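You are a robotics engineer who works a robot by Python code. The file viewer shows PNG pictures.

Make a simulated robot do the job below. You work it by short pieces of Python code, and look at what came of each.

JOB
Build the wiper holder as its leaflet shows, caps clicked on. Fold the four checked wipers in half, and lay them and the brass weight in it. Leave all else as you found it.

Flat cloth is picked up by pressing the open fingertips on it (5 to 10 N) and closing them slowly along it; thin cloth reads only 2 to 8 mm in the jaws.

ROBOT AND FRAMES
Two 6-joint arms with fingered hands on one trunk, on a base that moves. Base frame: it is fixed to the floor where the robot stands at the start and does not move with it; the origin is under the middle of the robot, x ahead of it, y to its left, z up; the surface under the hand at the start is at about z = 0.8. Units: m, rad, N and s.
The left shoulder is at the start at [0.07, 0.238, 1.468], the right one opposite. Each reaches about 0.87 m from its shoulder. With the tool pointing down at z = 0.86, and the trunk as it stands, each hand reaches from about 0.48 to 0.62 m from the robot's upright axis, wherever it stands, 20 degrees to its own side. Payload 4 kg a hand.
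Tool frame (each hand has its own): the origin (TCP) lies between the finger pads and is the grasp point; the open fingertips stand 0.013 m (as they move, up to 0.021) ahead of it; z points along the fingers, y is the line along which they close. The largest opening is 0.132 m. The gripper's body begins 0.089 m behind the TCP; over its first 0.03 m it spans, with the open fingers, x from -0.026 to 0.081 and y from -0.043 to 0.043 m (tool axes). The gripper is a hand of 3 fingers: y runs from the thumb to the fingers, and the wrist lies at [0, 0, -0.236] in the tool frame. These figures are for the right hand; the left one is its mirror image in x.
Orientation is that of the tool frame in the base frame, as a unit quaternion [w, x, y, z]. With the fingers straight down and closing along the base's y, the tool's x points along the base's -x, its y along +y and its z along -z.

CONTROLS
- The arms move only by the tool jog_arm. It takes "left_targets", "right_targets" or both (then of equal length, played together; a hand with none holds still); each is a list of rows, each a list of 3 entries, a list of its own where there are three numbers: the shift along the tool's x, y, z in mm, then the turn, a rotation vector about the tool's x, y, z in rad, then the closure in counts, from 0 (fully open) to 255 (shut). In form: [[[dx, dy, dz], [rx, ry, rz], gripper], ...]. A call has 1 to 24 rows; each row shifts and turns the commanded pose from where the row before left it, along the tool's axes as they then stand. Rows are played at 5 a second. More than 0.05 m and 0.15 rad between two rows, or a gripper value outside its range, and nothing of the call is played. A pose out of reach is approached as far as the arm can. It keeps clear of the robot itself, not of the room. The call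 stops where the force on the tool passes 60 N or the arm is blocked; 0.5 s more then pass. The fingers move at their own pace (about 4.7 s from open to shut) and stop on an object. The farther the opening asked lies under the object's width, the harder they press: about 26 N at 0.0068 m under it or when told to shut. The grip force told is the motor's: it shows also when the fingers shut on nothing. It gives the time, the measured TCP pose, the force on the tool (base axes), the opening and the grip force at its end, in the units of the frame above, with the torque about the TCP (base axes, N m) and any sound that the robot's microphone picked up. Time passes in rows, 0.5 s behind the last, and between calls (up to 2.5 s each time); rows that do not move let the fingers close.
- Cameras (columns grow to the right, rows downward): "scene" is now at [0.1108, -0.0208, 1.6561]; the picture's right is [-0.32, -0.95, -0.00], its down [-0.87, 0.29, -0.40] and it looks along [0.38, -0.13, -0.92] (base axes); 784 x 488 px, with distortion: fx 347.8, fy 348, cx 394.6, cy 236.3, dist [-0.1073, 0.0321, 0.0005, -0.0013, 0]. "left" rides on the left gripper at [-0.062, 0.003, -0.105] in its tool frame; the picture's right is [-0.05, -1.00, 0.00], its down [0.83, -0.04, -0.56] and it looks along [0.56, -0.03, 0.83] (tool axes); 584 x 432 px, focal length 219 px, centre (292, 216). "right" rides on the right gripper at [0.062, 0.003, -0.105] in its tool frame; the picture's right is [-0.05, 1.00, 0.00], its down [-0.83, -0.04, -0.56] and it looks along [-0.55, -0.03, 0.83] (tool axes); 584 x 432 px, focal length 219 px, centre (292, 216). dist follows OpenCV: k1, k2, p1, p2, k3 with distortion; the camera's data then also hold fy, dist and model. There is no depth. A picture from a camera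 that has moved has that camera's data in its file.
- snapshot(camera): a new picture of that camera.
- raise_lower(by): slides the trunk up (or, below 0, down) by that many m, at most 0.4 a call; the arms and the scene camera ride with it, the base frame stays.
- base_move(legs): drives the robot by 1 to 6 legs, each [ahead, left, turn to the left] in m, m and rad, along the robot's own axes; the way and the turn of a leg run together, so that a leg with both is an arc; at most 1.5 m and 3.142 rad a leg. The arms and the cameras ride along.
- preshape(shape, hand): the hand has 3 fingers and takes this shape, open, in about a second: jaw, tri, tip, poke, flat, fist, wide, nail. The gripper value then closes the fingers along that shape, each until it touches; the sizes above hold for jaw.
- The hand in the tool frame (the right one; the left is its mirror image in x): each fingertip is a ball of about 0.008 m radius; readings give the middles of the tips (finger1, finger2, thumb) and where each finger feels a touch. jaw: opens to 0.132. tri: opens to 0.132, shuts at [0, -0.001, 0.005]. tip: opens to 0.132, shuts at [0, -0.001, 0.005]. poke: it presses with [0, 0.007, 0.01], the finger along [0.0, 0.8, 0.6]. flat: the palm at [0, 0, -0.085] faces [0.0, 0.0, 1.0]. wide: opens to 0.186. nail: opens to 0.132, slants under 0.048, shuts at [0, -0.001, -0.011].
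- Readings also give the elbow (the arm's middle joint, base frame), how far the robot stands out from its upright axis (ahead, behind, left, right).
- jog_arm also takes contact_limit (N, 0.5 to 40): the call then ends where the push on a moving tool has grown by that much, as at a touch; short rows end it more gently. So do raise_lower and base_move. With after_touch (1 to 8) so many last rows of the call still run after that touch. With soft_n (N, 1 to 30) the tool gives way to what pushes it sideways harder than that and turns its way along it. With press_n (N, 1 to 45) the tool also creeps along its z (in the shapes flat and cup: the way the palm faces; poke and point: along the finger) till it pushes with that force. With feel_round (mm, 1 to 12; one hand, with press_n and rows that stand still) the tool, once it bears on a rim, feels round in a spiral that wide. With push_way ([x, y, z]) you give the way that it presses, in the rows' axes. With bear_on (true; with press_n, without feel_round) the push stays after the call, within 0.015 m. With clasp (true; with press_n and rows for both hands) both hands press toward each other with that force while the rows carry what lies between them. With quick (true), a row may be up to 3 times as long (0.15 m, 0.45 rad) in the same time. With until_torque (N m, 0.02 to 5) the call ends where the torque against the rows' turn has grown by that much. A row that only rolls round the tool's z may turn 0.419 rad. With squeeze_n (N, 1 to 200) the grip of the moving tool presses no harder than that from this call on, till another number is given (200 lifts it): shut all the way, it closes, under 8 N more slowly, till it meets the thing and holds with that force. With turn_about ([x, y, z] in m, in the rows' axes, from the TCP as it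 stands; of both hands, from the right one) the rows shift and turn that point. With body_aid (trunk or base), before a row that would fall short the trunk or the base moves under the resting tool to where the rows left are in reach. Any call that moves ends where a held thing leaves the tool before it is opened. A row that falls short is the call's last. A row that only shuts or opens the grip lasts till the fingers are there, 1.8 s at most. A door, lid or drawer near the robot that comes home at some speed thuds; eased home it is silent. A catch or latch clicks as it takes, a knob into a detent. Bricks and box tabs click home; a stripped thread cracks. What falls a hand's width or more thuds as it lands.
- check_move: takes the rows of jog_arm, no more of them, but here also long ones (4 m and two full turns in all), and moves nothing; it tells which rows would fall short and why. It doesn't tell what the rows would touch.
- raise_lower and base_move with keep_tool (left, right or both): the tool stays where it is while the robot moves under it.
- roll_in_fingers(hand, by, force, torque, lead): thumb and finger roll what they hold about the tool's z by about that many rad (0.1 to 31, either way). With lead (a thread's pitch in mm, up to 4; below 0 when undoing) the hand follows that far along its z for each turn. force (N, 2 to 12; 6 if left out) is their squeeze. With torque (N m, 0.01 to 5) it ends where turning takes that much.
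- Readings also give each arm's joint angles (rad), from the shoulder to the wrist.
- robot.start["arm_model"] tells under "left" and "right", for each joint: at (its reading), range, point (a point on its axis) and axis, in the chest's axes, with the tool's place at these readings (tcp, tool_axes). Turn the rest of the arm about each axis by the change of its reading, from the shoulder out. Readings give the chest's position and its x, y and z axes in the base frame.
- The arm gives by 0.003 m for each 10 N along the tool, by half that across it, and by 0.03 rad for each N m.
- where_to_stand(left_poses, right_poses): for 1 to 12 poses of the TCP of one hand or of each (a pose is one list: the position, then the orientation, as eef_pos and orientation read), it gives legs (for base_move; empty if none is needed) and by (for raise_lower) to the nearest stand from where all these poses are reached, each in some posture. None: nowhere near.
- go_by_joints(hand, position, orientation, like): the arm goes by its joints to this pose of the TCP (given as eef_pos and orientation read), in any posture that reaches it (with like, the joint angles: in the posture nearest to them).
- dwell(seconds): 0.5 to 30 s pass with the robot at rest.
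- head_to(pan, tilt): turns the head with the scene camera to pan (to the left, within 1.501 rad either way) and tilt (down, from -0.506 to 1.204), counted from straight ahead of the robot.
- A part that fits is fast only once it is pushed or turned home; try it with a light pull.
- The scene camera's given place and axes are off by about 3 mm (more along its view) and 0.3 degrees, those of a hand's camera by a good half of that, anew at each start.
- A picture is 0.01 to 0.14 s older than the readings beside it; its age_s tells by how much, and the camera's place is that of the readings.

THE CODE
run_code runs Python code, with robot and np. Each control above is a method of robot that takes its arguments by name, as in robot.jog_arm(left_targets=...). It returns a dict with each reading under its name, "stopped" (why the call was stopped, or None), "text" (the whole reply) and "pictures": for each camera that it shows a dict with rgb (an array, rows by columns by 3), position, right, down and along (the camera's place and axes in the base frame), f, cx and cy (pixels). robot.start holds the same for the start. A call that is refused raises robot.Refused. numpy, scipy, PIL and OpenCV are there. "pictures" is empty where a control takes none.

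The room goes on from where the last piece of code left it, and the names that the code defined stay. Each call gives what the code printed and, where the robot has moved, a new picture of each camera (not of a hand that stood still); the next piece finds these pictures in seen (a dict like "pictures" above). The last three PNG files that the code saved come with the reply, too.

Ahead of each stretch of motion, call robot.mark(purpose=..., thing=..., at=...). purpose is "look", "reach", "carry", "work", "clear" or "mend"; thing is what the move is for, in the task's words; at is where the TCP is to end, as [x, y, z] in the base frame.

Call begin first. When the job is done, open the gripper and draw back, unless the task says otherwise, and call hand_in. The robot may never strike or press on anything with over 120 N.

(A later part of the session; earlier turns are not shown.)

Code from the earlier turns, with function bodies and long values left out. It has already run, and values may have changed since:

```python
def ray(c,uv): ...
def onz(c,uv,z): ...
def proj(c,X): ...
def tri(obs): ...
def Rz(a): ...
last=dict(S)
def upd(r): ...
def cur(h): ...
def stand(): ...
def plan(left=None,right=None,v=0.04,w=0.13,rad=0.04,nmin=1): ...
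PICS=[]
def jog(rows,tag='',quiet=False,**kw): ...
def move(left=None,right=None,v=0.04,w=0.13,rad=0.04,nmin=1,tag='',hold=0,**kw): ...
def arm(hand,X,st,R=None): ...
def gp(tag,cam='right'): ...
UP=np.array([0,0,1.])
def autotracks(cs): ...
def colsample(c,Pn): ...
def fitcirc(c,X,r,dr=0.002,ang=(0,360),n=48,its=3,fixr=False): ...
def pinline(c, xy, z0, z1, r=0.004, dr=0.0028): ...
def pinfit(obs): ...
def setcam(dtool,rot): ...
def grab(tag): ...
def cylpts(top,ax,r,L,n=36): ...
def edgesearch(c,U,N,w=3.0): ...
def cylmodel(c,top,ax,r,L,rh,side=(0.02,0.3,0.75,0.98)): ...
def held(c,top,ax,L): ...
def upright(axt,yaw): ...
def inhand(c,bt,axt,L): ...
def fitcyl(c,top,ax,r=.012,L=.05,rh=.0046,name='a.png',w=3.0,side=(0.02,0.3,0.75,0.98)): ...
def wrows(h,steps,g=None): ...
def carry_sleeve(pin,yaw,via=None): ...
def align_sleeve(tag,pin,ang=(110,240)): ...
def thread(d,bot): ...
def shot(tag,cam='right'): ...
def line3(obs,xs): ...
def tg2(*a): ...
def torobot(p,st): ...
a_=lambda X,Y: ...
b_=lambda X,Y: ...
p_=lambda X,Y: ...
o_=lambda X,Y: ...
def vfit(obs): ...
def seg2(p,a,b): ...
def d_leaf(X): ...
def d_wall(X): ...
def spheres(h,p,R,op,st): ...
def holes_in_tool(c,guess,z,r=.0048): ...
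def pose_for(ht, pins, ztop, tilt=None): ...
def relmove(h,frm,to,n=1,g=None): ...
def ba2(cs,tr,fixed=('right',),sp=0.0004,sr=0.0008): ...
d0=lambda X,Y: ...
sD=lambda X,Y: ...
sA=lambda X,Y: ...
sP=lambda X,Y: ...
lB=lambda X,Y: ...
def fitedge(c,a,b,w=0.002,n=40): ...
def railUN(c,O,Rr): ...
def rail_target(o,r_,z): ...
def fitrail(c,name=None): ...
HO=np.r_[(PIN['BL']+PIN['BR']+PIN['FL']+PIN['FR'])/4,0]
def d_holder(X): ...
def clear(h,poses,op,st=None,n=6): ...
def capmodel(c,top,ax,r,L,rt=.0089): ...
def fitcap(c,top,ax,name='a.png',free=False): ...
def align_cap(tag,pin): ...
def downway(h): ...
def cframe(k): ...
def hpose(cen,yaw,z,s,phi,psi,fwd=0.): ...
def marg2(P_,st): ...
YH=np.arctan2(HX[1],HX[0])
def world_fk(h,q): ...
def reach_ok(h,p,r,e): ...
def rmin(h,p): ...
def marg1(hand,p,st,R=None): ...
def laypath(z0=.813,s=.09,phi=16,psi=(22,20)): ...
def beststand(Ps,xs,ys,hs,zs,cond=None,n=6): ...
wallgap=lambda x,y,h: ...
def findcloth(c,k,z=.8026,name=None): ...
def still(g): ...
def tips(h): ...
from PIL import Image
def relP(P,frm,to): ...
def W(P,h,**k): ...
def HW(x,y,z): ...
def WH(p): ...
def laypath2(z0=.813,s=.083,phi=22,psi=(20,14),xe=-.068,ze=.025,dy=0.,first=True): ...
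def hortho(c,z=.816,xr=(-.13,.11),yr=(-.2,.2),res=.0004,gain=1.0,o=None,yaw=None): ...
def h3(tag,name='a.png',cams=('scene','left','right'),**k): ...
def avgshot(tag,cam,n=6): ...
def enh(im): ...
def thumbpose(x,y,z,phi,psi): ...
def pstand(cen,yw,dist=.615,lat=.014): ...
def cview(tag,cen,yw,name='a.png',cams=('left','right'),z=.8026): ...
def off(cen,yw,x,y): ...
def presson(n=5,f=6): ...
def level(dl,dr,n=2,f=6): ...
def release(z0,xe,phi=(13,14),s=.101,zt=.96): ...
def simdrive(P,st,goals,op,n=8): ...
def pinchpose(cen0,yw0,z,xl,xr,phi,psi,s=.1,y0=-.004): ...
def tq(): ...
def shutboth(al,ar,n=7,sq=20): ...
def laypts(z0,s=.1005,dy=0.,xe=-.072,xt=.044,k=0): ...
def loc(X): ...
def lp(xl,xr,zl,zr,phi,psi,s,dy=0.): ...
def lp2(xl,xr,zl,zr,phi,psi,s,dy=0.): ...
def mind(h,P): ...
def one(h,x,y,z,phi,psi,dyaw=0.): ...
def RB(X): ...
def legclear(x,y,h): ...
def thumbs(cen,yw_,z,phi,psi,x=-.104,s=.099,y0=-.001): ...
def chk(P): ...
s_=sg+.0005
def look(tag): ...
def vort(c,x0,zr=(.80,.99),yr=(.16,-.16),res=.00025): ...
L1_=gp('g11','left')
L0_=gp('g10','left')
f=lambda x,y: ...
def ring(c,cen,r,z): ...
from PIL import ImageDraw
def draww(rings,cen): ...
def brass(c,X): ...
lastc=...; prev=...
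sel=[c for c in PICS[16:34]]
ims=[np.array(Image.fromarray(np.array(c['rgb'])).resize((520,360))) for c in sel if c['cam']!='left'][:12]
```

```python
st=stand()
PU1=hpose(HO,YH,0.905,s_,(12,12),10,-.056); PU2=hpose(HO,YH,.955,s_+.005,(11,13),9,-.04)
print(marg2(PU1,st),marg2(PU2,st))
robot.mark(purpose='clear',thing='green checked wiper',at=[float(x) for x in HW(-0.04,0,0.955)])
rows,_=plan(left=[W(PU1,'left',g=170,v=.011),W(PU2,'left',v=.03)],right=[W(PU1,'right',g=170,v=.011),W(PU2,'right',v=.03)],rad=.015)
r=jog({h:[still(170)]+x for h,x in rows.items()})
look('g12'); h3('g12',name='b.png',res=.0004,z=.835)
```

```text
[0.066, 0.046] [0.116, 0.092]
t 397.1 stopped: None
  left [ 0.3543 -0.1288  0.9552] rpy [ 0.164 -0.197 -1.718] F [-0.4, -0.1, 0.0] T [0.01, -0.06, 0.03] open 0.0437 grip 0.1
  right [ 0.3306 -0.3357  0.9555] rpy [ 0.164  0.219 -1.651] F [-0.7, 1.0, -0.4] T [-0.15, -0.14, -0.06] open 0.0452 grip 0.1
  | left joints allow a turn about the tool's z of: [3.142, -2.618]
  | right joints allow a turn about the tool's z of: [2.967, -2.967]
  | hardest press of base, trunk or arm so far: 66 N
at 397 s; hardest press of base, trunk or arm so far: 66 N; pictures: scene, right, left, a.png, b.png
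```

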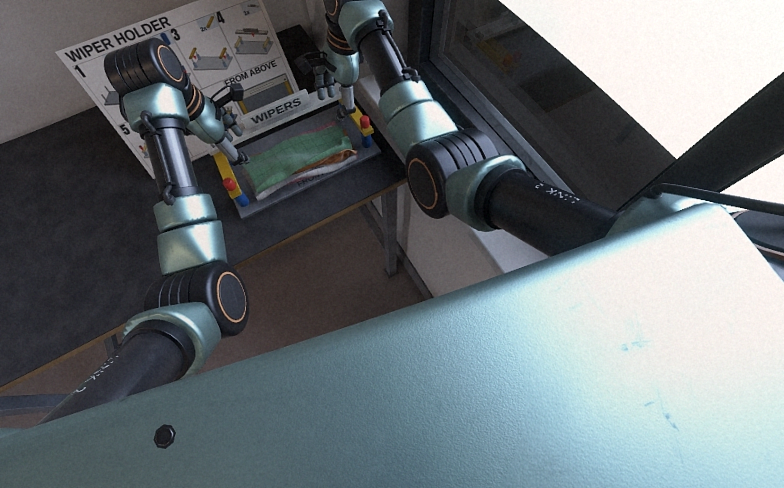

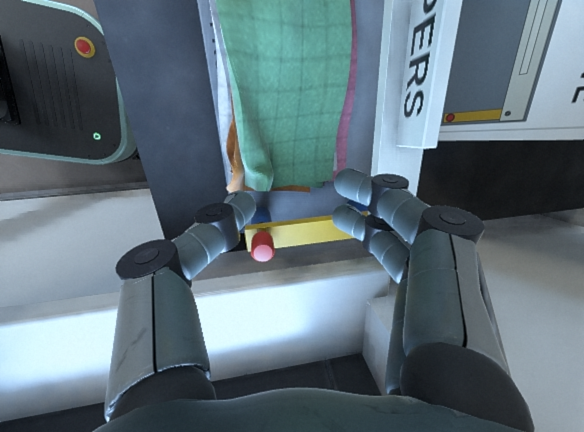

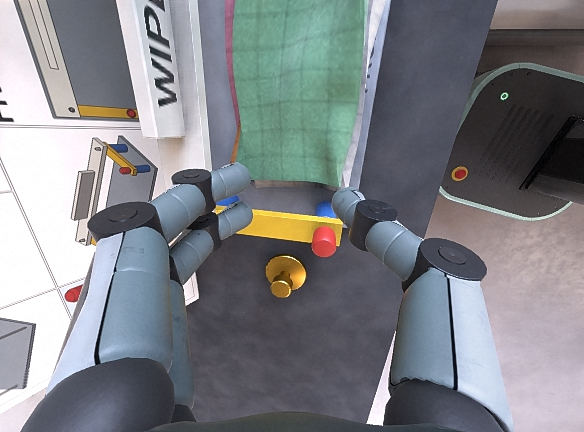

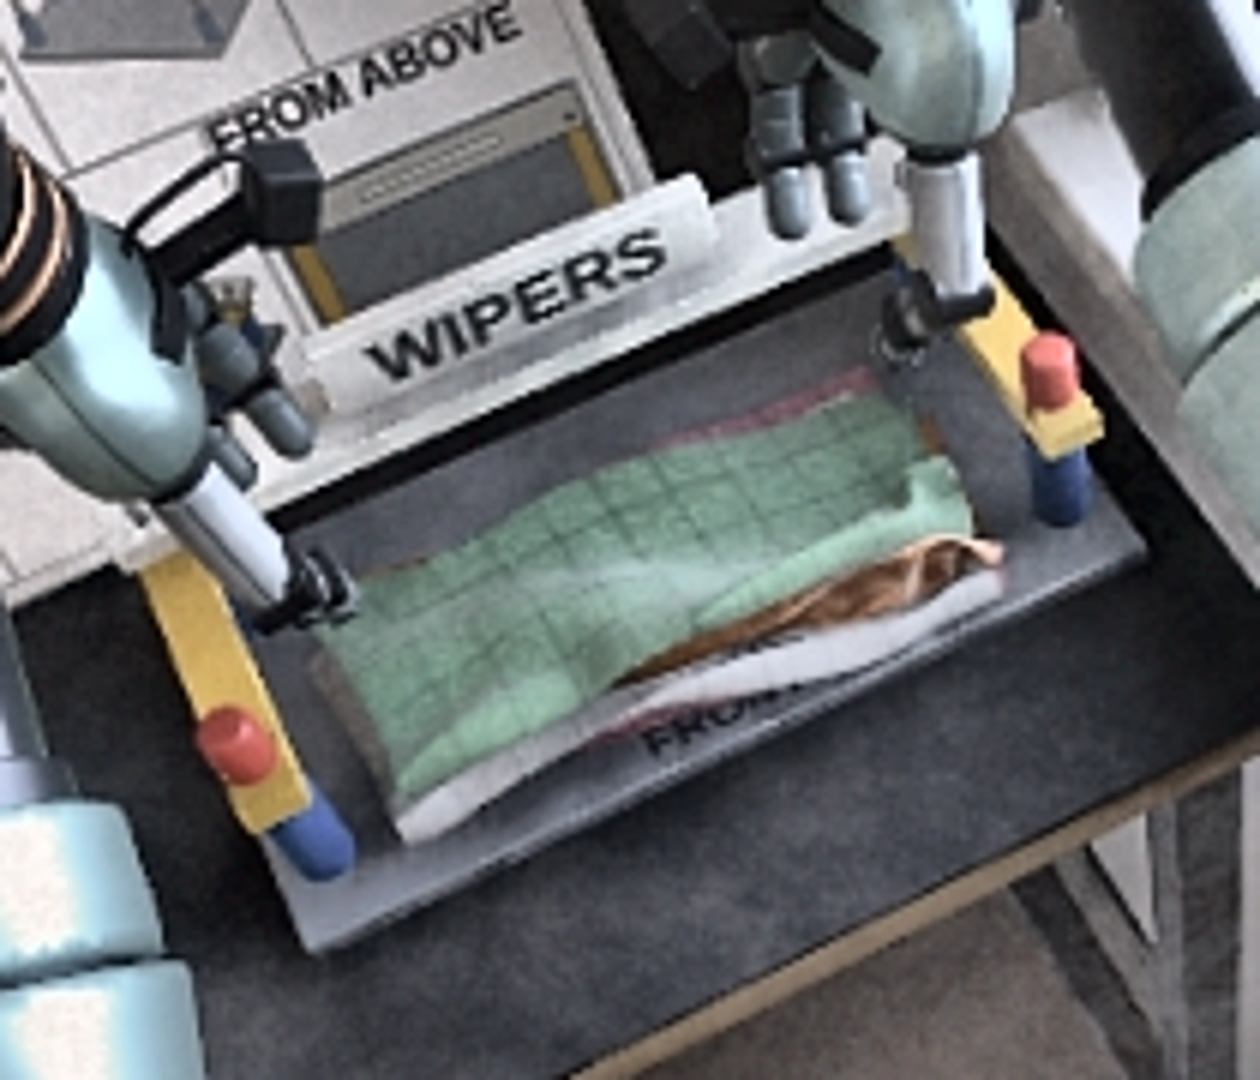

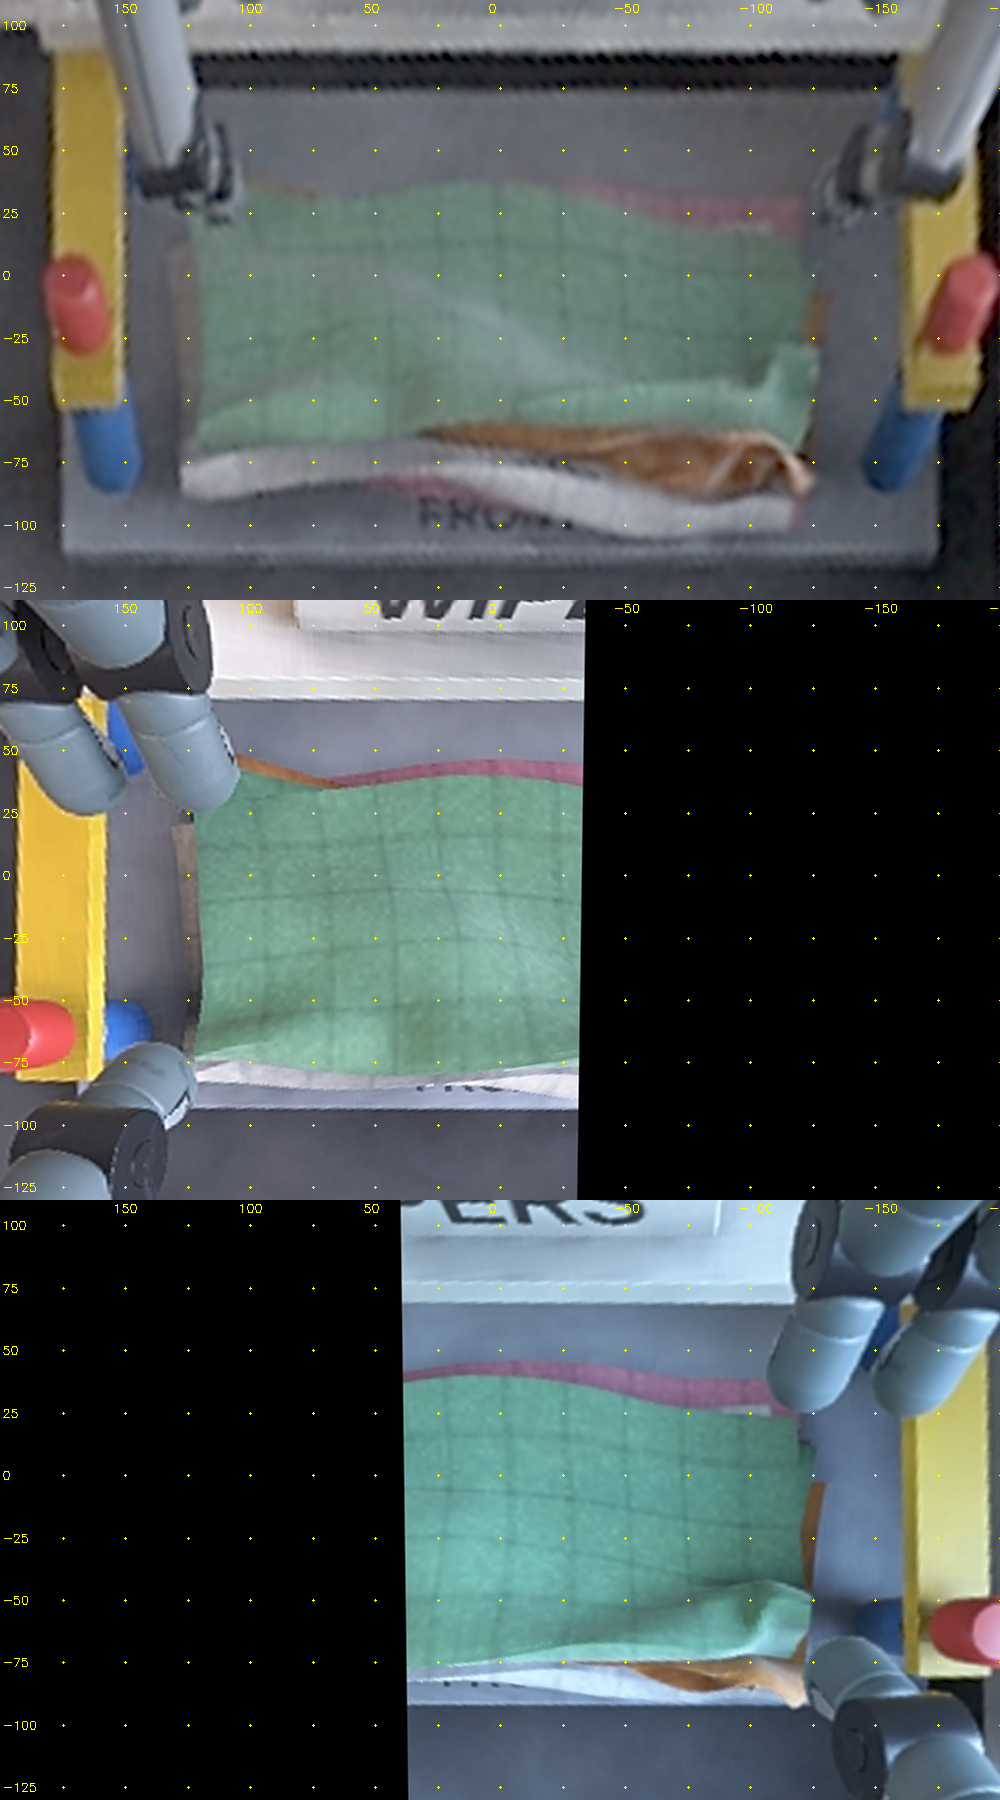

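```python
L2_=gp('g12','left'); R2_=gp('g12','right'); S2_=gp('g12','scene')
print(proj(L2_,[0.396,0.0222,0.846]))
Image.fromarray(enh(L2_['rgb'][245:305,255:315])).resize((900,900),Image.BICUBIC).save('a.png')
st=stand(); wt=np.array([0.396,0.0222]); wh=WH(np.r_[wt,.844]); print(wh)
for dst in [(0,0,0),(0,0,-.05),(0,-.03,0),(-.02,0,0),(0,0,-.08)]:
  s2=(st[0]+dst[0],st[1]+dst[1],st[2]+dst[2],st[3])
  for phi,psi in((0,0),(4,0),(7,0),(10,0),(4,5)):
    out=[]
    for x,y,z in[(wh[0],wh[1],.844),(wh[0],wh[1],.93),(-.01,.16,.95),(-.012,0.005,.93),(-.012,0.005,.865)]:
        p,R=one('left',x,y,z,phi,psi); out.append(round(float(marg1('left',p,s2,R)),3))
    print(dst,phi,psi,out)
```

```text
[281.3441 288.1833]
[-0.0165  0.259   0.844 ]
(0, 0, 0) 0 0 [0.157, 0.15, 0.172, -0.005, -0.058]
(0, 0, 0) 4 0 [0.161, 0.158, 0.177, 0.018, -0.036]
(0, 0, 0) 7 0 [0.162, 0.167, 0.182, 0.034, -0.021]
(0, 0, 0) 10 0 [0.161, 0.177, 0.19, 0.049, -0.007]
(0, 0, 0) 4 5 [0.216, 0.199, 0.207, 0.048, 0.014]
(0, 0, -0.05) 0 0 [0.189, 0.125, 0.135, 0.031, -0.023]
(0, 0, -0.05) 4 0 [0.191, 0.137, 0.142, 0.054, -0.001]
(0, 0, -0.05) 7 0 [0.192, 0.148, 0.15, 0.07, 0.015]
(0, 0, -0.05) 10 0 [0.191, 0.162, 0.16, 0.085, 0.028]
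(0, 0, -0.05) 4 5 [0.246, 0.182, 0.177, 0.082, 0.049]
(0, -0.03, 0) 0 0 [0.173, 0.137, 0.139, 0.046, -0.009]
(0, -0.03, 0) 4 0 [0.174, 0.147, 0.144, 0.067, 0.012]
(0, -0.03, 0) 7 0 [0.173, 0.157, 0.151, 0.082, 0.026]
(0, -0.03, 0) 10 0 [0.17, 0.168, 0.16, 0.095, 0.038]
(0, -0.03, 0) 4 5 [0.23, 0.191, 0.179, 0.066, 0.063]
(-0.02, 0, 0) 0 0 [0.103, 0.185, 0.127, -0.053, -0.104]
(-0.02, 0, 0) 4 0 [0.106, 0.189, 0.139, -0.03, -0.083]
(-0.02, 0, 0) 7 0 [0.107, 0.19, 0.146, -0.015, -0.068]
(-0.02, 0, 0) 10 0 [0.106, 0.19, 0.153, -0.0, -0.054]
(-0.02, 0, 0) 4 5 [0.162, 0.245, 0.197, 0.022, -0.032]
(0, 0, -0.08) 0 0 [0.207, 0.112, 0.115, 0.053, -0.002]
(0, 0, -0.08) 4 0 [0.209, 0.127, 0.124, 0.076, 0.02]
(0, 0, -0.08) 7 0 [0.209, 0.14, 0.133, 0.092, 0.036]
(0, 0, -0.08) 10 0 [0.208, 0.156, 0.145, 0.107, 0.049]
(0, 0, -0.08) 4 5 [0.264, 0.174, 0.161, 0.104, 0.07]
at 397 s; hardest press of base, trunk or arm so far: 66 N; pictures: a.png
```

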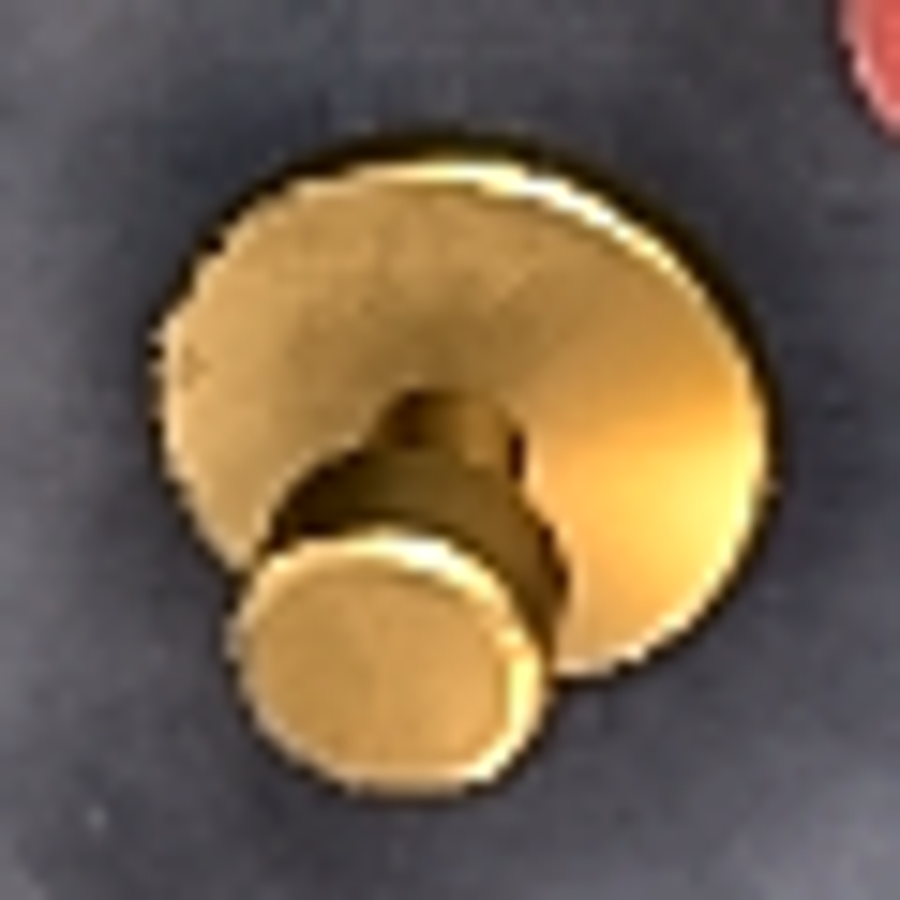

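```python
obs=[(L1_,f(247.8,345.3)),(L0_,f(346.2,292.5)),(L2_,f(255+390/15,245+665/15))]
print(tri(obs))
for dst in [(0,0,0,0),(0.02,-.02,0,0),(0.03,-.02,0,0),(0.03,-.03,0,0),(0,0,0,-.02),(0,0,0,-.035),(0.015,0,-.05,0)]:
  s2=tuple(a+b for a,b in zip(st,dst))
  for phi,psi,yy in((0,0,0),(3,3,0),(3,3,.015),(7,7,0.01),(8,8,.012)):
    out=[]
    for x,y,z in[(wh[0],wh[1],.844),(wh[0],wh[1],.93),(-.01,.16,.95),(-.012,yy,.93),(-.012,yy,.865)]:
        p,R=one('left',x,y,z,phi,psi); out.append(round(float(marg1('left',p,s2,R)),3))
    print(dst,phi,psi,yy,out)
for dy_ in(0,-45,-70,45,70):
  for psi in(0,8):
    p,R=one('left',-.012,0.01,.865,0,psi); R=R@Rz(-np.radians(dy_))
    print(dy_,psi); clear('left',[(p,R)],.045,st)
```

```text
(array([0.3963, 0.022 , 0.8466]), [array([-0.2, -0.1]), array([-0.5,  0.5]), array([ 0.5, -0.5])])
(0, 0, 0, 0) 0 0 0 [0.157, 0.15, 0.172, -0.013, -0.066]
(0, 0, 0, 0) 3 3 0 [0.194, 0.178, 0.192, 0.036, -0.018]
(0, 0, 0, 0) 3 3 0.015 [0.194, 0.178, 0.192, 0.058, 0.003]
(0, 0, 0, 0) 7 7 0.01 [0.238, 0.229, 0.23, 0.044, 0.056]
(0, 0, 0, 0) 8 8 0.012 [0.248, 0.243, 0.241, 0.041, 0.056]
(0.02, -0.02, 0, 0) 0 0 0 [0.223, 0.094, 0.097, 0.041, 0.014]
(0.02, -0.02, 0, 0) 3 3 0 [0.258, 0.13, 0.124, 0.022, 0.041]
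(0.02, -0.02, 0, 0) 3 3 0.015 [0.258, 0.13, 0.124, 0.035, 0.049]
(0.02, -0.02, 0, 0) 7 7 0.01 [0.3, 0.189, 0.169, 0.006, 0.017]
(0.02, -0.02, 0, 0) 8 8 0.012 [0.309, 0.206, 0.183, 0.002, 0.013]
(0.03, -0.02, 0, 0) 0 0 0 [0.249, 0.073, 0.074, 0.017, 0.037]
(0.03, -0.02, 0, 0) 3 3 0 [0.284, 0.111, 0.102, -0.003, 0.013]
(0.03, -0.02, 0, 0) 3 3 0.015 [0.284, 0.111, 0.102, 0.009, 0.023]
(0.03, -0.02, 0, 0) 7 7 0.01 [0.326, 0.173, 0.15, -0.021, -0.009]
(0.03, -0.02, 0, 0) 8 8 0.012 [0.336, 0.191, 0.164, -0.024, -0.013]
(0.03, -0.03, 0, 0) 0 0 0 [0.254, 0.071, 0.064, 0.022, 0.041]
(0.03, -0.03, 0, 0) 3 3 0 [0.289, 0.109, 0.094, 0.002, 0.016]
(0.03, -0.03, 0, 0) 3 3 0.015 [0.289, 0.109, 0.094, 0.016, 0.027]
(0.03, -0.03, 0, 0) 7 7 0.01 [0.33, 0.174, 0.143, -0.012, -0.003]
(0.03, -0.03, 0, 0) 8 8 0.012 [0.339, 0.192, 0.157, -0.015, -0.006]
(0, 0, 0, -0.02) 0 0 0 [0.18, 0.1, 0.124, -0.0, -0.047]
(0, 0, 0, -0.02) 3 3 0 [0.217, 0.128, 0.143, 0.049, 0.001]
(0, 0, 0, -0.02) 3 3 0.015 [0.217, 0.128, 0.143, 0.065, 0.022]
(0, 0, 0, -0.02) 7 7 0.01 [0.262, 0.178, 0.181, 0.042, 0.054]
(0, 0, 0, -0.02) 8 8 0.012 [0.272, 0.193, 0.192, 0.039, 0.049]
(0, 0, 0, -0.035) 0 0 0 [0.196, 0.063, 0.089, 0.008, -0.035]
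(0, 0, 0, -0.035) 3 3 0 [0.233, 0.091, 0.109, 0.05, 0.013]
(0, 0, 0, -0.035) 3 3 0.015 [0.233, 0.091, 0.109, 0.063, 0.035]
(0, 0, 0, -0.035) 7 7 0.01 [0.279, 0.141, 0.145, 0.041, 0.05]
(0, 0, 0, -0.035) 8 8 0.012 [0.289, 0.156, 0.157, 0.039, 0.045]
(0.015, 0, -0.05, 0) 0 0 0 [0.229, 0.091, 0.097, 0.058, 0.004]
(0.015, 0, -0.05, 0) 3 3 0 [0.265, 0.129, 0.125, 0.058, 0.051]
(0.015, 0, -0.05, 0) 3 3 0.015 [0.265, 0.129, 0.125, 0.071, 0.072]
(0.015, 0, -0.05, 0) 7 7 0.01 [0.308, 0.192, 0.172, 0.042, 0.051]
(0.015, 0, -0.05, 0) 8 8 0.012 [0.318, 0.21, 0.186, 0.038, 0.046]
0 0
[(0.0075, ('holder', 'mid'), 0), (0.0093, ('holder', 'pip'), 0), (0.0111, ('holder', 'dip'), 0), (0.0251, ('holder', 'tip'), 0), (0.0254, ('holder', 'prox'), 0), (0.0507, ('holder', 'palm'), 0)]
0 8
[(0.0146, ('holder', 'dip'), 0), (0.0153, ('holder', 'mid'), 0), (0.0172, ('holder', 'pip'), 0), (0.023, ('holder', 'tip'), 0), (0.0372, ('holder', 'prox'), 0), (0.0633, ('holder', 'palm'), 0)]
-45 0
[(0.0107, ('holder', 'mid'), 0), (0.0128, ('holder', 'dip'), 0), (0.0153, ('holder', 'pip'), 0), (0.0255, ('holder', 'tip'), 0), (0.0282, ('holder', 'prox'), 0), (0.0541, ('holder', 'palm'), 0)]
-45 8
[(0.0163, ('holder', 'dip'), 0), (0.018, ('holder', 'mid'), 0), (0.0231, ('holder', 'pip'), 0), (0.0234, ('holder', 'tip'), 0), (0.0398, ('holder', 'prox'), 0), (0.0666, ('holder', 'palm'), 0)]
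-70 0
[(0.022, ('holder', 'mid'), 0), (0.0228, ('holder', 'dip'), 0), (0.0277, ('holder', 'pip'), 0), (0.0331, ('holder', 'tip'), 0), (0.0389, ('holder', 'prox'), 0), (0.0587, ('holder', 'palm'), 0)]
-70 8
[(0.026, ('holder', 'dip'), 0), (0.0281, ('holder', 'mid'), 0), (0.0316, ('holder', 'tip'), 0), (0.0355, ('holder', 'pip'), 0), (0.0499, ('holder', 'prox'), 0), (0.071, ('holder', 'palm'), 0)]
45 0
[(0.0107, ('holder', 'mid'), 0), (0.0128, ('holder', 'dip'), 0), (0.0153, ('holder', 'pip'), 0), (0.0255, ('holder', 'tip'), 0), (0.0282, ('holder', 'prox'), 0), (0.0358, ('holder', 'cam'), 0)]
45 8
[(0.0163, ('holder', 'dip'), 0), (0.018, ('holder', 'mid'), 0), (0.0231, ('holder', 'pip'), 0), (0.0234, ('holder', 'tip'), 0), (0.0398, ('holder', 'prox'), 0), (0.0488, ('holder', 'cam'), 0)]
70 0
[(0.022, ('holder', 'mid'), 0), (0.0228, ('holder', 'dip'), 0), (0.0277, ('holder', 'pip'), 0), (0.0304, ('holder', 'cam'), 0), (0.0331, ('holder', 'tip'), 0), (0.0389, ('holder', 'prox'), 0)]
70 8
[(0.026, ('holder', 'dip'), 0), (0.0281, ('holder', 'mid'), 0), (0.0316, ('holder', 'tip'), 0), (0.0355, ('holder', 'pip'), 0), (0.043, ('holder', 'cam'), 0), (0.0499, ('holder', 'prox'), 0)]
at 397 s; hardest press of base, trunk or arm so far: 66 N; pictures: none, as the robot has not moved
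```

```python
KT=np.array([0.3962,0.0222,0.8464])
Rw=one('left',0,0,0,7,6)[1]
gc=np.array([0.,0.002,0.0045])   # knob middle in tool frame
KM=KT-[0,0,.0075]
pg=KM-Rw@gc; print(pg,WH(pg))
for t in ([-.012,.019,.005],[.012,.019,.005],[0,-.019,.004]): print(np.round(pg+Rw@np.array(t)-KT,4))
wl=[(HW(-.028,.19,.955),Rw),(pg+[0,0,.085]+0*UP,Rw),(pg+[0,0,.04],Rw)]
for p,R in wl+[(pg,Rw)]: print(round(float(marg1('left',p,st,R)),3)); clear('left',[(p,R)],.05,st)
print('right')
for x,y,z,phi,psi in[(-.12,-.17,1.04,8,9),(-.15,-.18,1.05,5,12),(-.10,-.16,1.06,8,12),(-.16,-.2,1.03,3,15),(-.14,-.15,1.05,10,15)]:
    p,R=one('right',x,y,z,phi,psi); print(x,y,z,round(float(marg1('right',p,st,R)),3)); clear('right',[(p,R)],.132,st)
```

```text
[0.3938 0.023  0.8431] [-0.0188  0.2596  0.8431]
[ 0.0153 -0.0138 -0.0048]
[ 0.0184  0.0098 -0.0077]
[-0.0208  0.0025 -0.0092]
0.15
[(0.0468, ('holder', 'tip'), 0), (0.0653, ('holder', 'dip'), 0), (0.0787, ('holder', 'mid'), 0), (0.0938, ('holder', 'pip'), 0), (0.1171, ('holder', 'prox'), 0), (0.1386, ('holder', 'palm'), 0)]
0.219
[(0.0807, ('holder', 'tip'), 0), (0.0912, ('holder', 'dip'), 0), (0.1006, ('holder', 'mid'), 0), (0.1117, ('holder', 'pip'), 0), (0.1298, ('holder', 'cam'), 0), (0.1298, ('holder', 'prox'), 0)]
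0.279
[(0.0675, ('holder', 'tip'), 0), (0.07, ('holder', 'dip'), 0), (0.0741, ('holder', 'mid'), 0), (0.0815, ('holder', 'pip'), 0), (0.0891, ('holder', 'cam'), 0), (0.1011, ('holder', 'prox'), 0)]
0.232
[(0.0568, ('holder', 'cam'), 0), (0.0642, ('holder', 'dip'), 0), (0.0656, ('holder', 'mid'), 0), (0.0663, ('holder', 'pip'), 0), (0.0696, ('holder', 'tip'), 0), (0.0799, ('holder', 'prox'), 0)]
right
-0.12 -0.17 1.04 -0.064
[(0.0925, ('wall', 'wrist'), 0), (0.1031, ('wall', 'fore'), 0), (0.1139, ('wall', 'tip'), 0), (0.1184, ('wall', 'dip'), 0), (0.1231, ('wall', 'mid'), 0), (0.1251, ('wall', 'palm'), 0)]
-0.15 -0.18 1.05 -0.122
[(0.095, ('wall', 'wrist'), 0), (0.106, ('wall', 'fore'), 0), (0.122, ('wall', 'palm'), 0), (0.1297, ('wall', 'prox'), 0), (0.1306, ('wall', 'pip'), 0), (0.1328, ('wall', 'elbow'), 0)]
-0.1 -0.16 1.06 -0.031
[(0.1024, ('wall', 'wrist'), 0), (0.1054, ('wall', 'tip'), 0), (0.1089, ('wall', 'dip'), 0), (0.1127, ('wall', 'fore'), 0), (0.1134, ('wall', 'mid'), 0), (0.1183, ('wall', 'pip'), 0)]
-0.16 -0.2 1.03 -0.054
[(0.0833, ('wall', 'wrist'), 0), (0.0946, ('wall', 'fore'), 0), (0.1067, ('wall', 'palm'), 0), (0.1123, ('wall', 'prox'), 0), (0.1124, ('wall', 'pip'), 0), (0.1142, ('wall', 'mid'), 0)]
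-0.14 -0.15 1.05 -0.069
[(0.1046, ('wall', 'wrist'), 0), (0.1156, ('wall', 'fore'), 0), (0.1408, ('wall', 'palm'), 0), (0.1409, ('wall', 'elbow'), 0), (0.1427, ('wall', 'tip'), 0), (0.1483, ('wall', 'dip'), 0)]
at 397 s; hardest press of base, trunk or arm so far: 66 N; pictures: none, as the robot has not moved
```

```python
for x,y,z,phi,psi in[(-.08,-.17,1.06,5,30),(-.10,-.18,1.07,3,35),(-.08,-.18,1.08,3,40),(-.10,-.19,1.05,0,30),(-.07,-.17,1.05,5,25)]:
    p,R=one('right',x,y,z,phi,psi); a=arm('right',p,st,R); print(x,y,z,phi,psi,round(float(marg1('right',p,st,R)),3),{k:round(float(v),2) for k,v in a.items() if np.ndim(v)==0}); clear('right',[(p,R)],.132,st)
```

```text
-0.08 -0.17 1.06 5 30 0.07 {'D': 0.45, 'p': 0.69, 'r': -0.16, 'e': 1.56, 'wa': 1.75}
[(0.0887, ('wall', 'tip'), 0), (0.0979, ('wall', 'dip'), 0), (0.105, ('wall', 'wrist'), 0), (0.1061, ('wall', 'mid'), 0), (0.1152, ('wall', 'pip'), 0), (0.1161, ('wall', 'fore'), 0)]
-0.1 -0.18 1.07 3 35 0.05 {'D': 0.42, 'p': 0.6, 'r': -0.15, 'e': 1.72, 'wa': 1.73}
[(0.0999, ('wall', 'tip'), 0), (0.1034, ('wall', 'wrist'), 0), (0.1137, ('wall', 'dip'), 0), (0.115, ('wall', 'fore'), 0), (0.1237, ('wall', 'elbow'), 0), (0.1242, ('wall', 'mid'), 0)]
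-0.08 -0.18 1.08 3 40 0.051 {'D': 0.42, 'p': 0.61, 'r': -0.15, 'e': 1.7, 'wa': 1.63}
[(0.0867, ('wall', 'tip'), 0), (0.1004, ('wall', 'dip'), 0), (0.1034, ('wall', 'wrist'), 0), (0.1111, ('wall', 'mid'), 0), (0.1149, ('wall', 'fore'), 0), (0.1228, ('wall', 'pip'), 0)]
-0.1 -0.19 1.05 0 30 0.049 {'D': 0.43, 'p': 0.62, 'r': -0.16, 'e': 1.65, 'wa': 1.75}
[(0.0921, ('wall', 'tip'), 0), (0.1057, ('wall', 'wrist'), 0), (0.1061, ('wall', 'dip'), 0), (0.1164, ('wall', 'mid'), 0), (0.1172, ('wall', 'fore'), 0), (0.1232, ('wall', 'palm'), 0)]
-0.07 -0.17 1.05 5 25 0.091 {'D': 0.48, 'p': 0.76, 'r': -0.16, 'e': 1.43, 'wa': 1.77}
[(0.0807, ('wall', 'tip'), 0), (0.0871, ('wall', 'dip'), 0), (0.0939, ('wall', 'mid'), 0), (0.1016, ('wall', 'pip'), 0), (0.1048, ('wall', 'wrist'), 0), (0.1155, ('wall', 'fore'), 0)]
at 397 s; hardest press of base, trunk or arm so far: 66 N; pictures: none, as the robot has not moved
```

```python
pr_,Rr_=one('right',-.08,-.17,1.06,5,30)
robot.mark(purpose='reach',thing='brass weight',at=[float(x) for x in pg])
rows,poses=plan(left=[dict(p=HW(-.026,.205,.952),R=Rw,g=160),dict(p=pg+[0,0,.075],R=Rw,g=160),dict(p=pg+[0,0,.035],R=Rw,g=160,v=.018)],right=[dict(p=pr_,R=Rr_,g=0)],v=.03,rad=.035)
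print(len(rows['left']),min(marg1('left',p,st,R) for p,R in poses['left']),min(marg1('right',p,st,R) for p,R in poses['right']))
clear('left',poses['left'],.05,st); clear('right',poses['right'],.132,st)
r=jog(rows)
avgshot('w1','left',3); c=gp('w1','left')
im=Image.fromarray(enh(c['rgb'][110:290,200:380])).resize((900,900),Image.BICUBIC); d=ImageDraw.Draw(im)
for r_,z in[(.013,KT[2]),(.013,KT[2]-.014),(.028,.8085)]:
    for u,v in ring(c,KT,r_,z):
        X=(u+.5-200)*5;Y=(v+.5-110)*5; d.ellipse([X-1,Y-1,X+1,Y+1],fill=(0,255,255))
im.save('a.png')
```

```text
9 0.14906806604701134 0.058746909540579845
[(0.0394, ('holder', 'tip'), 2), (0.0581, ('holder', 'dip'), 1), (0.072, ('holder', 'mid'), 1), (0.0788, ('holder', 'pip'), 8), (0.0848, ('holder', 'cam'), 8), (0.0979, ('holder', 'prox'), 8)]
[(0.057, ('holder', 'tip'), 0), (0.0792, ('holder', 'dip'), 0), (0.0887, ('wall', 'tip'), 8), (0.0909, ('holder', 'mid'), 0), (0.0975, ('wall', 'dip'), 6), (0.102, ('holder', 'pip'), 0)]
t 399.7 stopped: None
  left [0.394  0.0241 0.8786] rpy [ 0.1   -0.114 -1.701] F [-0.3, 0.0, 0.2] T [0.01, -0.05, 0.02] open 0.0493 grip 0.0
  right [ 0.2836 -0.3974  1.0597] rpy [ 0.526  0.08  -1.645] F [-1.0, 1.1, -0.3] T [-0.15, -0.19, -0.11] open 0.1315 grip 0.2
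  | left joints allow a turn about the tool's z of: [3.142, -2.793]
  | right joints allow a turn about the tool's z of: [3.142, -2.793]
  | hardest press of base, trunk or arm so far: 66 N
at 400 s; hardest press of base, trunk or arm so far: 66 N; pictures: scene, right, left, a.png
```

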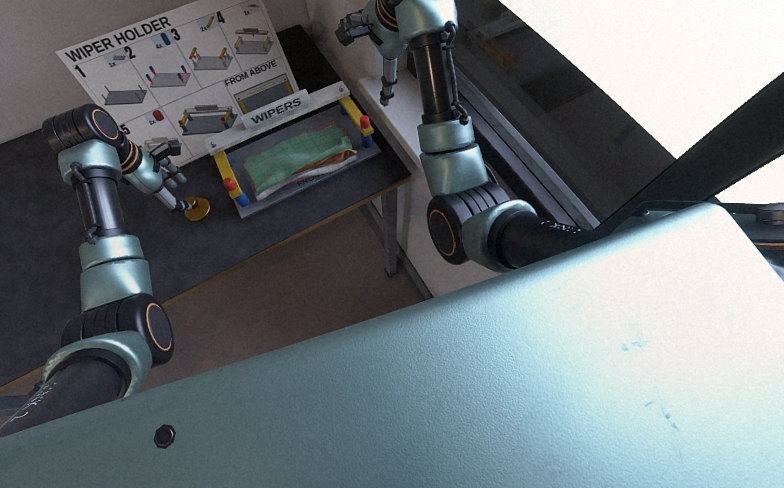

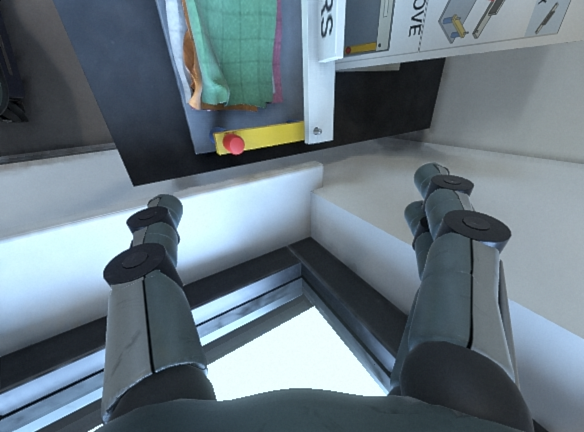

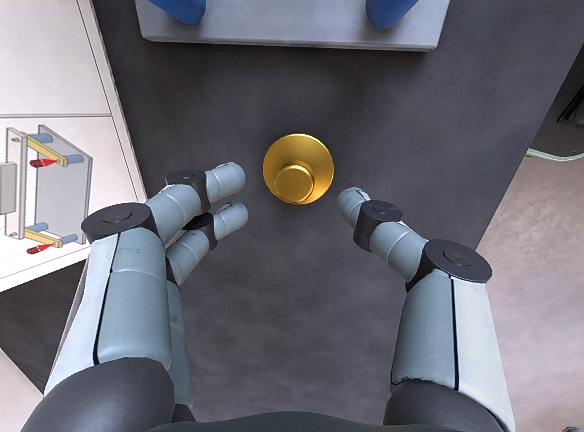

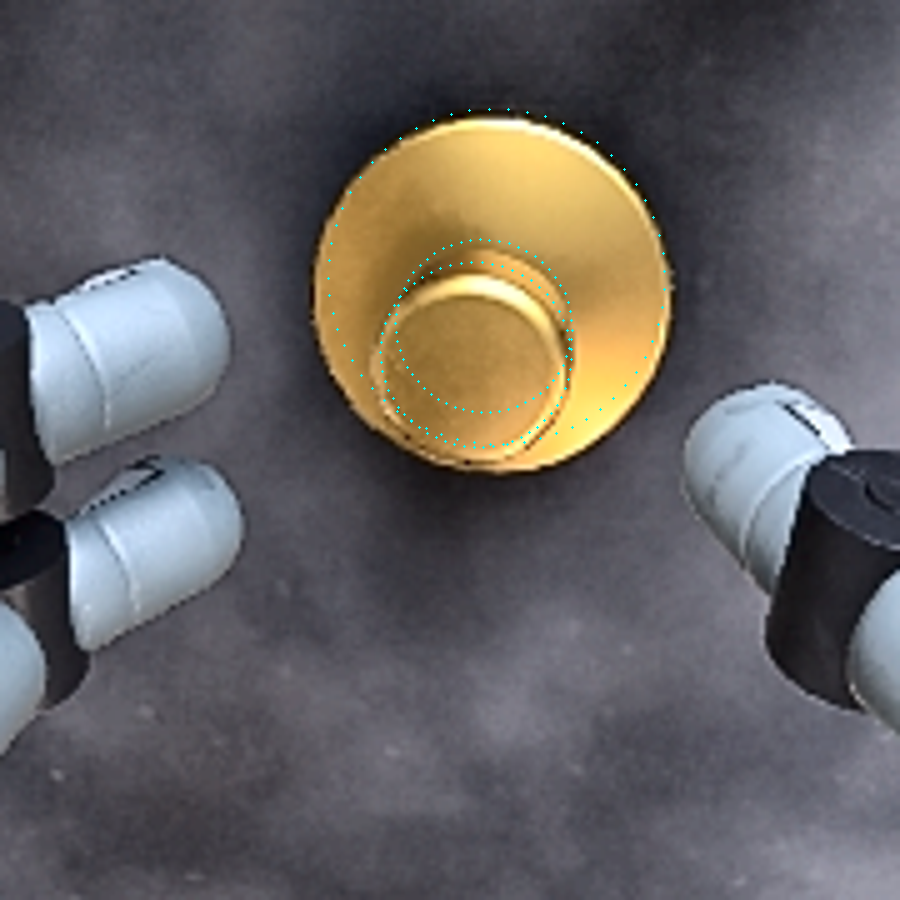

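```python
obs4=obs+[(c,f(294,184.0))]
X,e=tri(obs4); print(X,e)
KT=onz(c,f(294,184.0),0.8460); print(KT)
KT=(KT+X)/2 if np.linalg.norm(KT-X)<.002 else KT
KM=KT-[0,0,.007]; pg=KM-Rw@gc; print(pg)
rows,_=plan(left=[dict(p=pg,R=Rw,g=175)],v=.013)
rows['left']+=[still(255),still(255)]
r=jog(rows,squeeze_n=18)
print([l for l in r['text'].split('\n') if 'touch' in l or 'fingertips' in l or 'mean' in l])
```

```text
[0.3969 0.0239 0.8449] [array([ 0.1, -0.2]), array([-0.9,  0.4]), array([ 0.5, -0.2]), array([ 0.5, -0.5])]
[0.3971 0.0239 0.846 ]
[0.3946 0.0248 0.8427]
t 402.6 stopped: None
  left [0.3943 0.024  0.8429] rpy [ 0.109 -0.119 -1.701] F [-0.8, 0.1, -0.1] T [0.01, -0.09, 0.03] open 0.0192 grip 12.5
  | left_touch: [[-0.0082, 0.0105, 0.0064], [0.0079, 0.0143, 0.0047], [0.0008, -0.0137, 0.005]]
  | left joints allow a turn about the tool's z of: [3.142, -2.793]
  | hardest press of base, trunk or arm so far: 66 N
['left_mean force: [-0.51, 0.03, 0.09]', 'left_fingertips: [[-0.0118, 0.0155, 0.006], [0.0115, 0.0185, 0.0048], [-0.0001, -0.0194, 0.0037]]', 'left_touch: [[-0.0082, 0.0105, 0.0064], [0.0079, 0.0143, 0.0047], [0.0008, -0.0137, 0.005]]', 'right_mean force: [-0.93, 1.14, -0.35]', 'right_fingertips: [[0.0128, 0.0739, 0.0048], [-0.012, 0.0733, 0.0052], [-0.0003, -0.0747, 0.004]]']
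at 403 s; hardest press of base, trunk or arm so far: 66 N; pictures: scene, left
```

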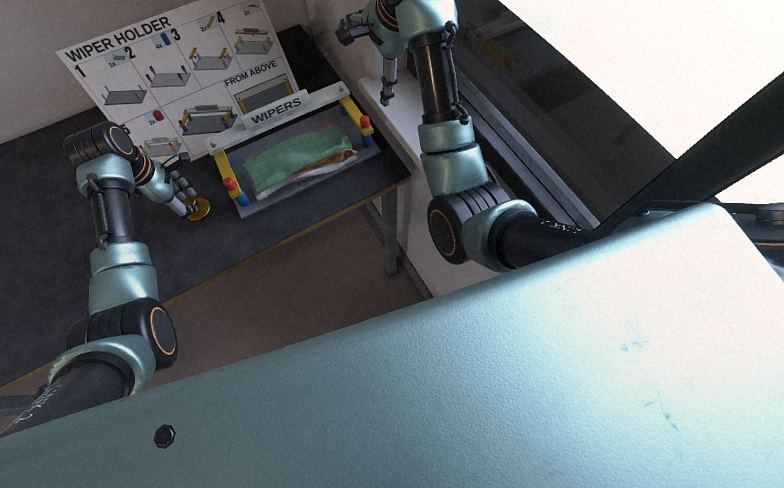

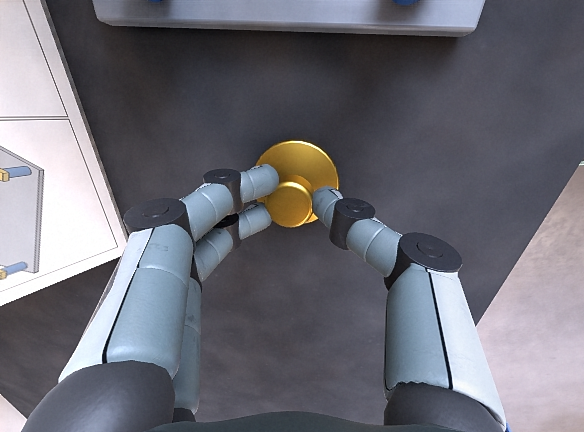

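```python
pl_=HW(-.014,.010,.862)
robot.mark(purpose='carry',thing='brass weight',at=[float(x) for x in pl_])
p0=cur('left')[0]
r=move(left=[dict(p=p0+[0,0,.06],R=Rw,g=255)],v=.02)
print([l for l in r['text'].split('\n') if 'left_touch' in l or 'left_fingertips' in l or 'mean' in l])
```

```text
t 403.8 stopped: None
  left [0.3947 0.0244 0.9029] rpy [ 0.105 -0.127 -1.695] F [-0.5, 0.1, -3.7] T [-0.04, -0.07, 0.01] open 0.0175 grip 17.9
  | left_touch: [[-0.0069, 0.0089, 0.0094], [0.0087, 0.0142, 0.0054], [0.0012, -0.0119, 0.0053]]
  | left joints allow a turn about the tool's z of: [3.142, -2.793]
  | hardest press of base, trunk or arm so far: 66 N
['left_fingertips: [[-0.0118, 0.0116, 0.0035], [0.0116, 0.019, 0.0056], [0.0, -0.0179, 0.0046]]', 'left_touch: [[-0.0069, 0.0089, 0.0094], [0.0087, 0.0142, 0.0054], [0.0012, -0.0119, 0.0053]]']
at 404 s; hardest press of base, trunk or arm so far: 66 N; pictures: scene, left
```

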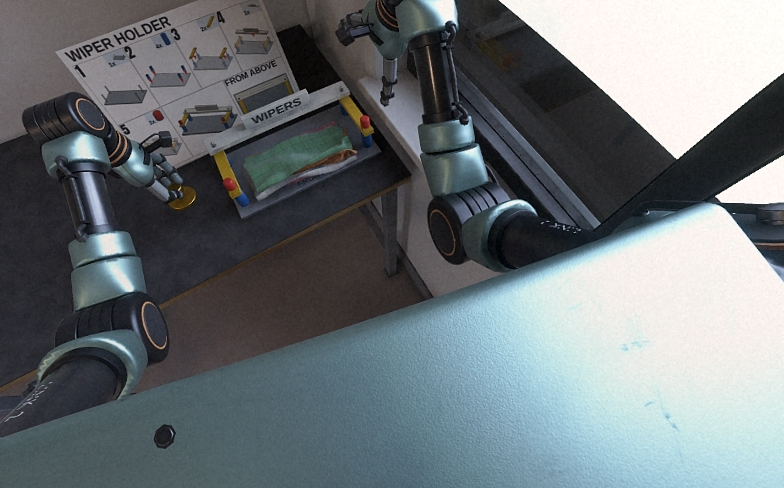

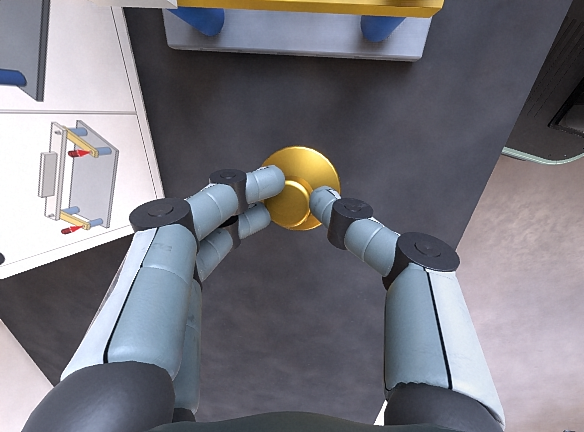

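```python
c0=[c for c in PICS if c['cam']=='left'][-1]; cA=[c for c in PICS if c['cam']=='left'][-2]
r=upd(robot.dwell(seconds=0.5))
print([l for l in r['text'].split('\n') if l.startswith('left_') and any(k in l for k in('touch','fingertips','force','opening'))])
avgshot('w3','left',3); c=gp('w3','left')
Image.fromarray(np.hstack([np.array(Image.fromarray(enh(x['rgb'][130:250,235:355])).resize((600,600),Image.BICUBIC)) for x in(cA,c0,c)])).save('a.png')
```

```text
['left_wrist_force: [-0.3, 0.0, -3.3]', 'left_mean force: [-0.28, 0.1, -3.31]', 'left_opening: 0.0175', 'left_grasp_force: 17.5', 'left_fingertips: [[-0.0118, 0.0116, 0.0035], [0.0116, 0.019, 0.0056], [0.0, -0.0179, 0.0046]]', 'left_touch: [[-0.0069, 0.0089, 0.0093], [0.0089, 0.015, 0.0056], [0.001, -0.0128, 0.0055]]']
at 404 s; hardest press of base, trunk or arm so far: 66 N; pictures: scene, a.png
```

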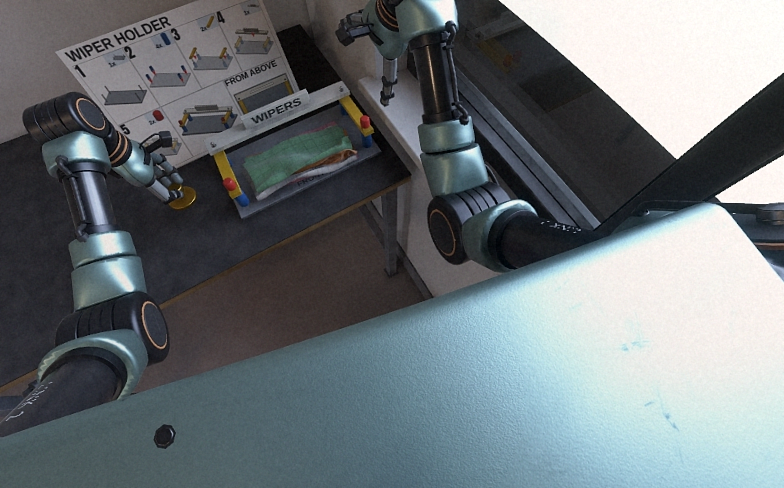

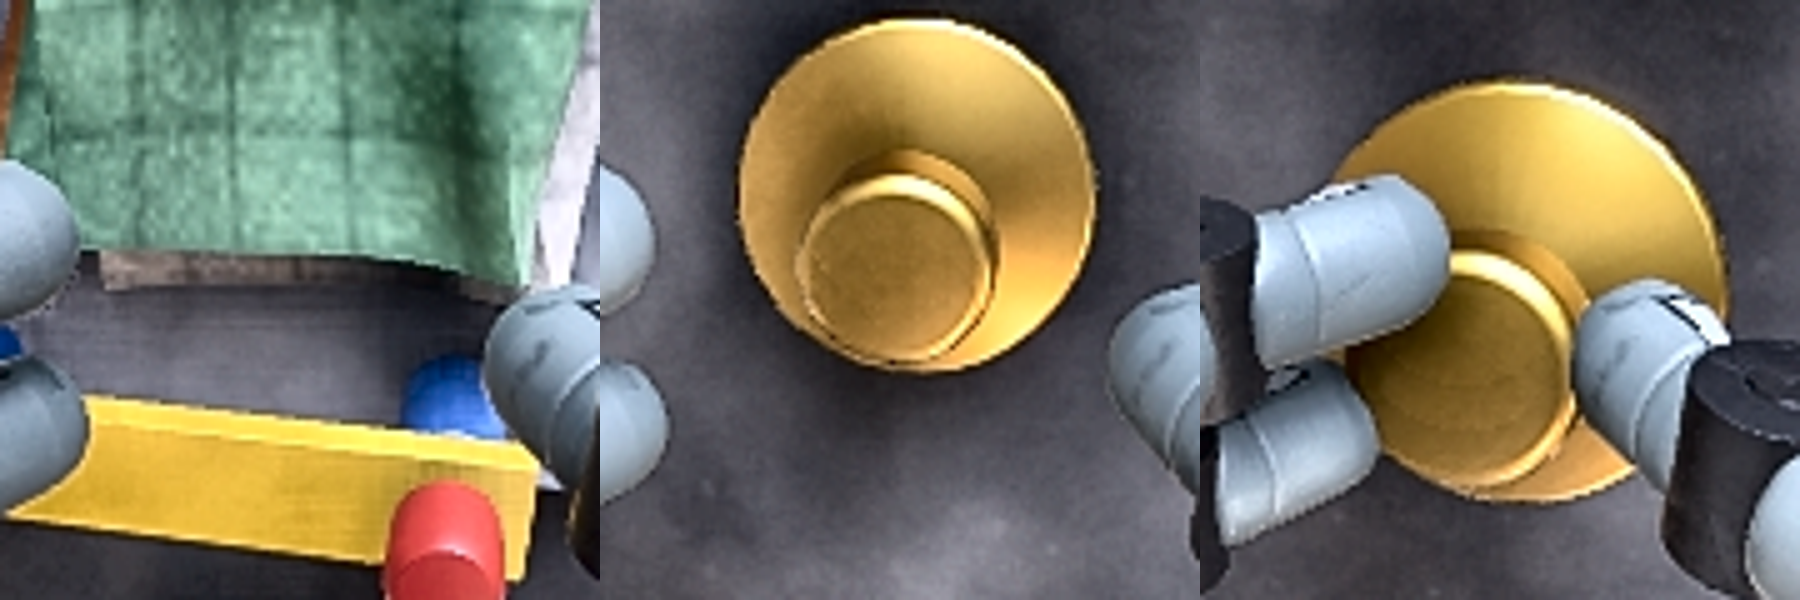

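```python
from scipy.optimize import least_squares
cw1=gp('w1','left'); cw3=gp('w3','left')
# outline points (crop coords, 5x)
def cp(pts,x0): return np.array([((x-x0)/5+235-.5,y/5+130-.5) for x,y in pts])
k1=cp([(797,265),(820,198),(885,173),(955,197),(992,270),(960,338),(895,362),(830,340)],600); b1=cp([(738,195),(790,72),(915,17),(1040,68),(1097,190),(1050,312),(940,372),(790,318)],600)
k3=cp([(1470,250),(1525,270),(1563,320),(1575,385),(1553,445),(1505,482),(1440,485),(1390,455)],1200); b3=cp([(1345,165),(1420,103),(1520,82),(1630,115),(1700,195),(1727,290),(1630,468),(1540,500),(1470,496)],1200)
def resid(c,top,ax,rk,rb,H,kp,bp):
    out=[]
    for pts,cen,r_ in((kp,top,rk),(bp,top-ax*H,rb)):
        o=np.array(c['position'])
        for uv in pts:
            d=ray(c,uv); X=o+d*((cen-o)@ax)/(d@ax); out.append((np.linalg.norm(X-cen)-r_)*1000)
    return out
s1=least_squares(lambda x:resid(cw1,np.r_[x[:2],.845],UP,x[2],x[3],x[4],k1,b1),[.397,.024,.013,.03,.036]); print(s1.x,np.round(s1.fun,1))
rk,rb,H=s1.x[2:]
p,R=cur('left')
def axv(x): v=np.array([x[0],x[1],1]); return v/np.linalg.norm(v)
s3=least_squares(lambda x:resid(cw3,x[:3],axv(x[3:]),rk,rb,H,k3,b3),np.r_[p+[0,0,.002],0,0]); print(s3.x,np.round(s3.fun,1))
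top=s3.x[:3]; ax=axv(s3.x[3:]); print('top rel TCP',top-p,'tilt',np.degrees(np.arccos(ax[2])))
for t in last['left_fingertips']:
    X=p+R@np.array(t)-top; print('depth under top',round(-X@ax,4),'radial',round(np.linalg.norm(X-ax*(X@ax)),4))
```

```text
[0.3973 0.0245 0.0136 0.0295 0.0331] [ 0.   0.6  0.1 -0.3 -0.3 -0.4 -0.1  0.4 -0.3 -0.6  0.1  0.2  0.5 -0.1  0.3 -0.2]
[ 0.3993  0.0246  0.9031  0.0946 -0.1178] [-0.   0.2 -0.2 -0.3 -0.1  0.4  0.3 -0.5 -0.1 -0.2 -0.1  0.4  0.   0.1 -0.5 -0.   0.4]
top rel TCP [0.0045 0.0004 0.0002] tilt 8.592502968238998
depth under top -0.0012 radial 0.0149
depth under top 0.0046 radial 0.0183
depth under top 0.0087 radial 0.0211
at 404 s; hardest press of base, trunk or arm so far: 66 N; pictures: none, as the robot has not moved
```

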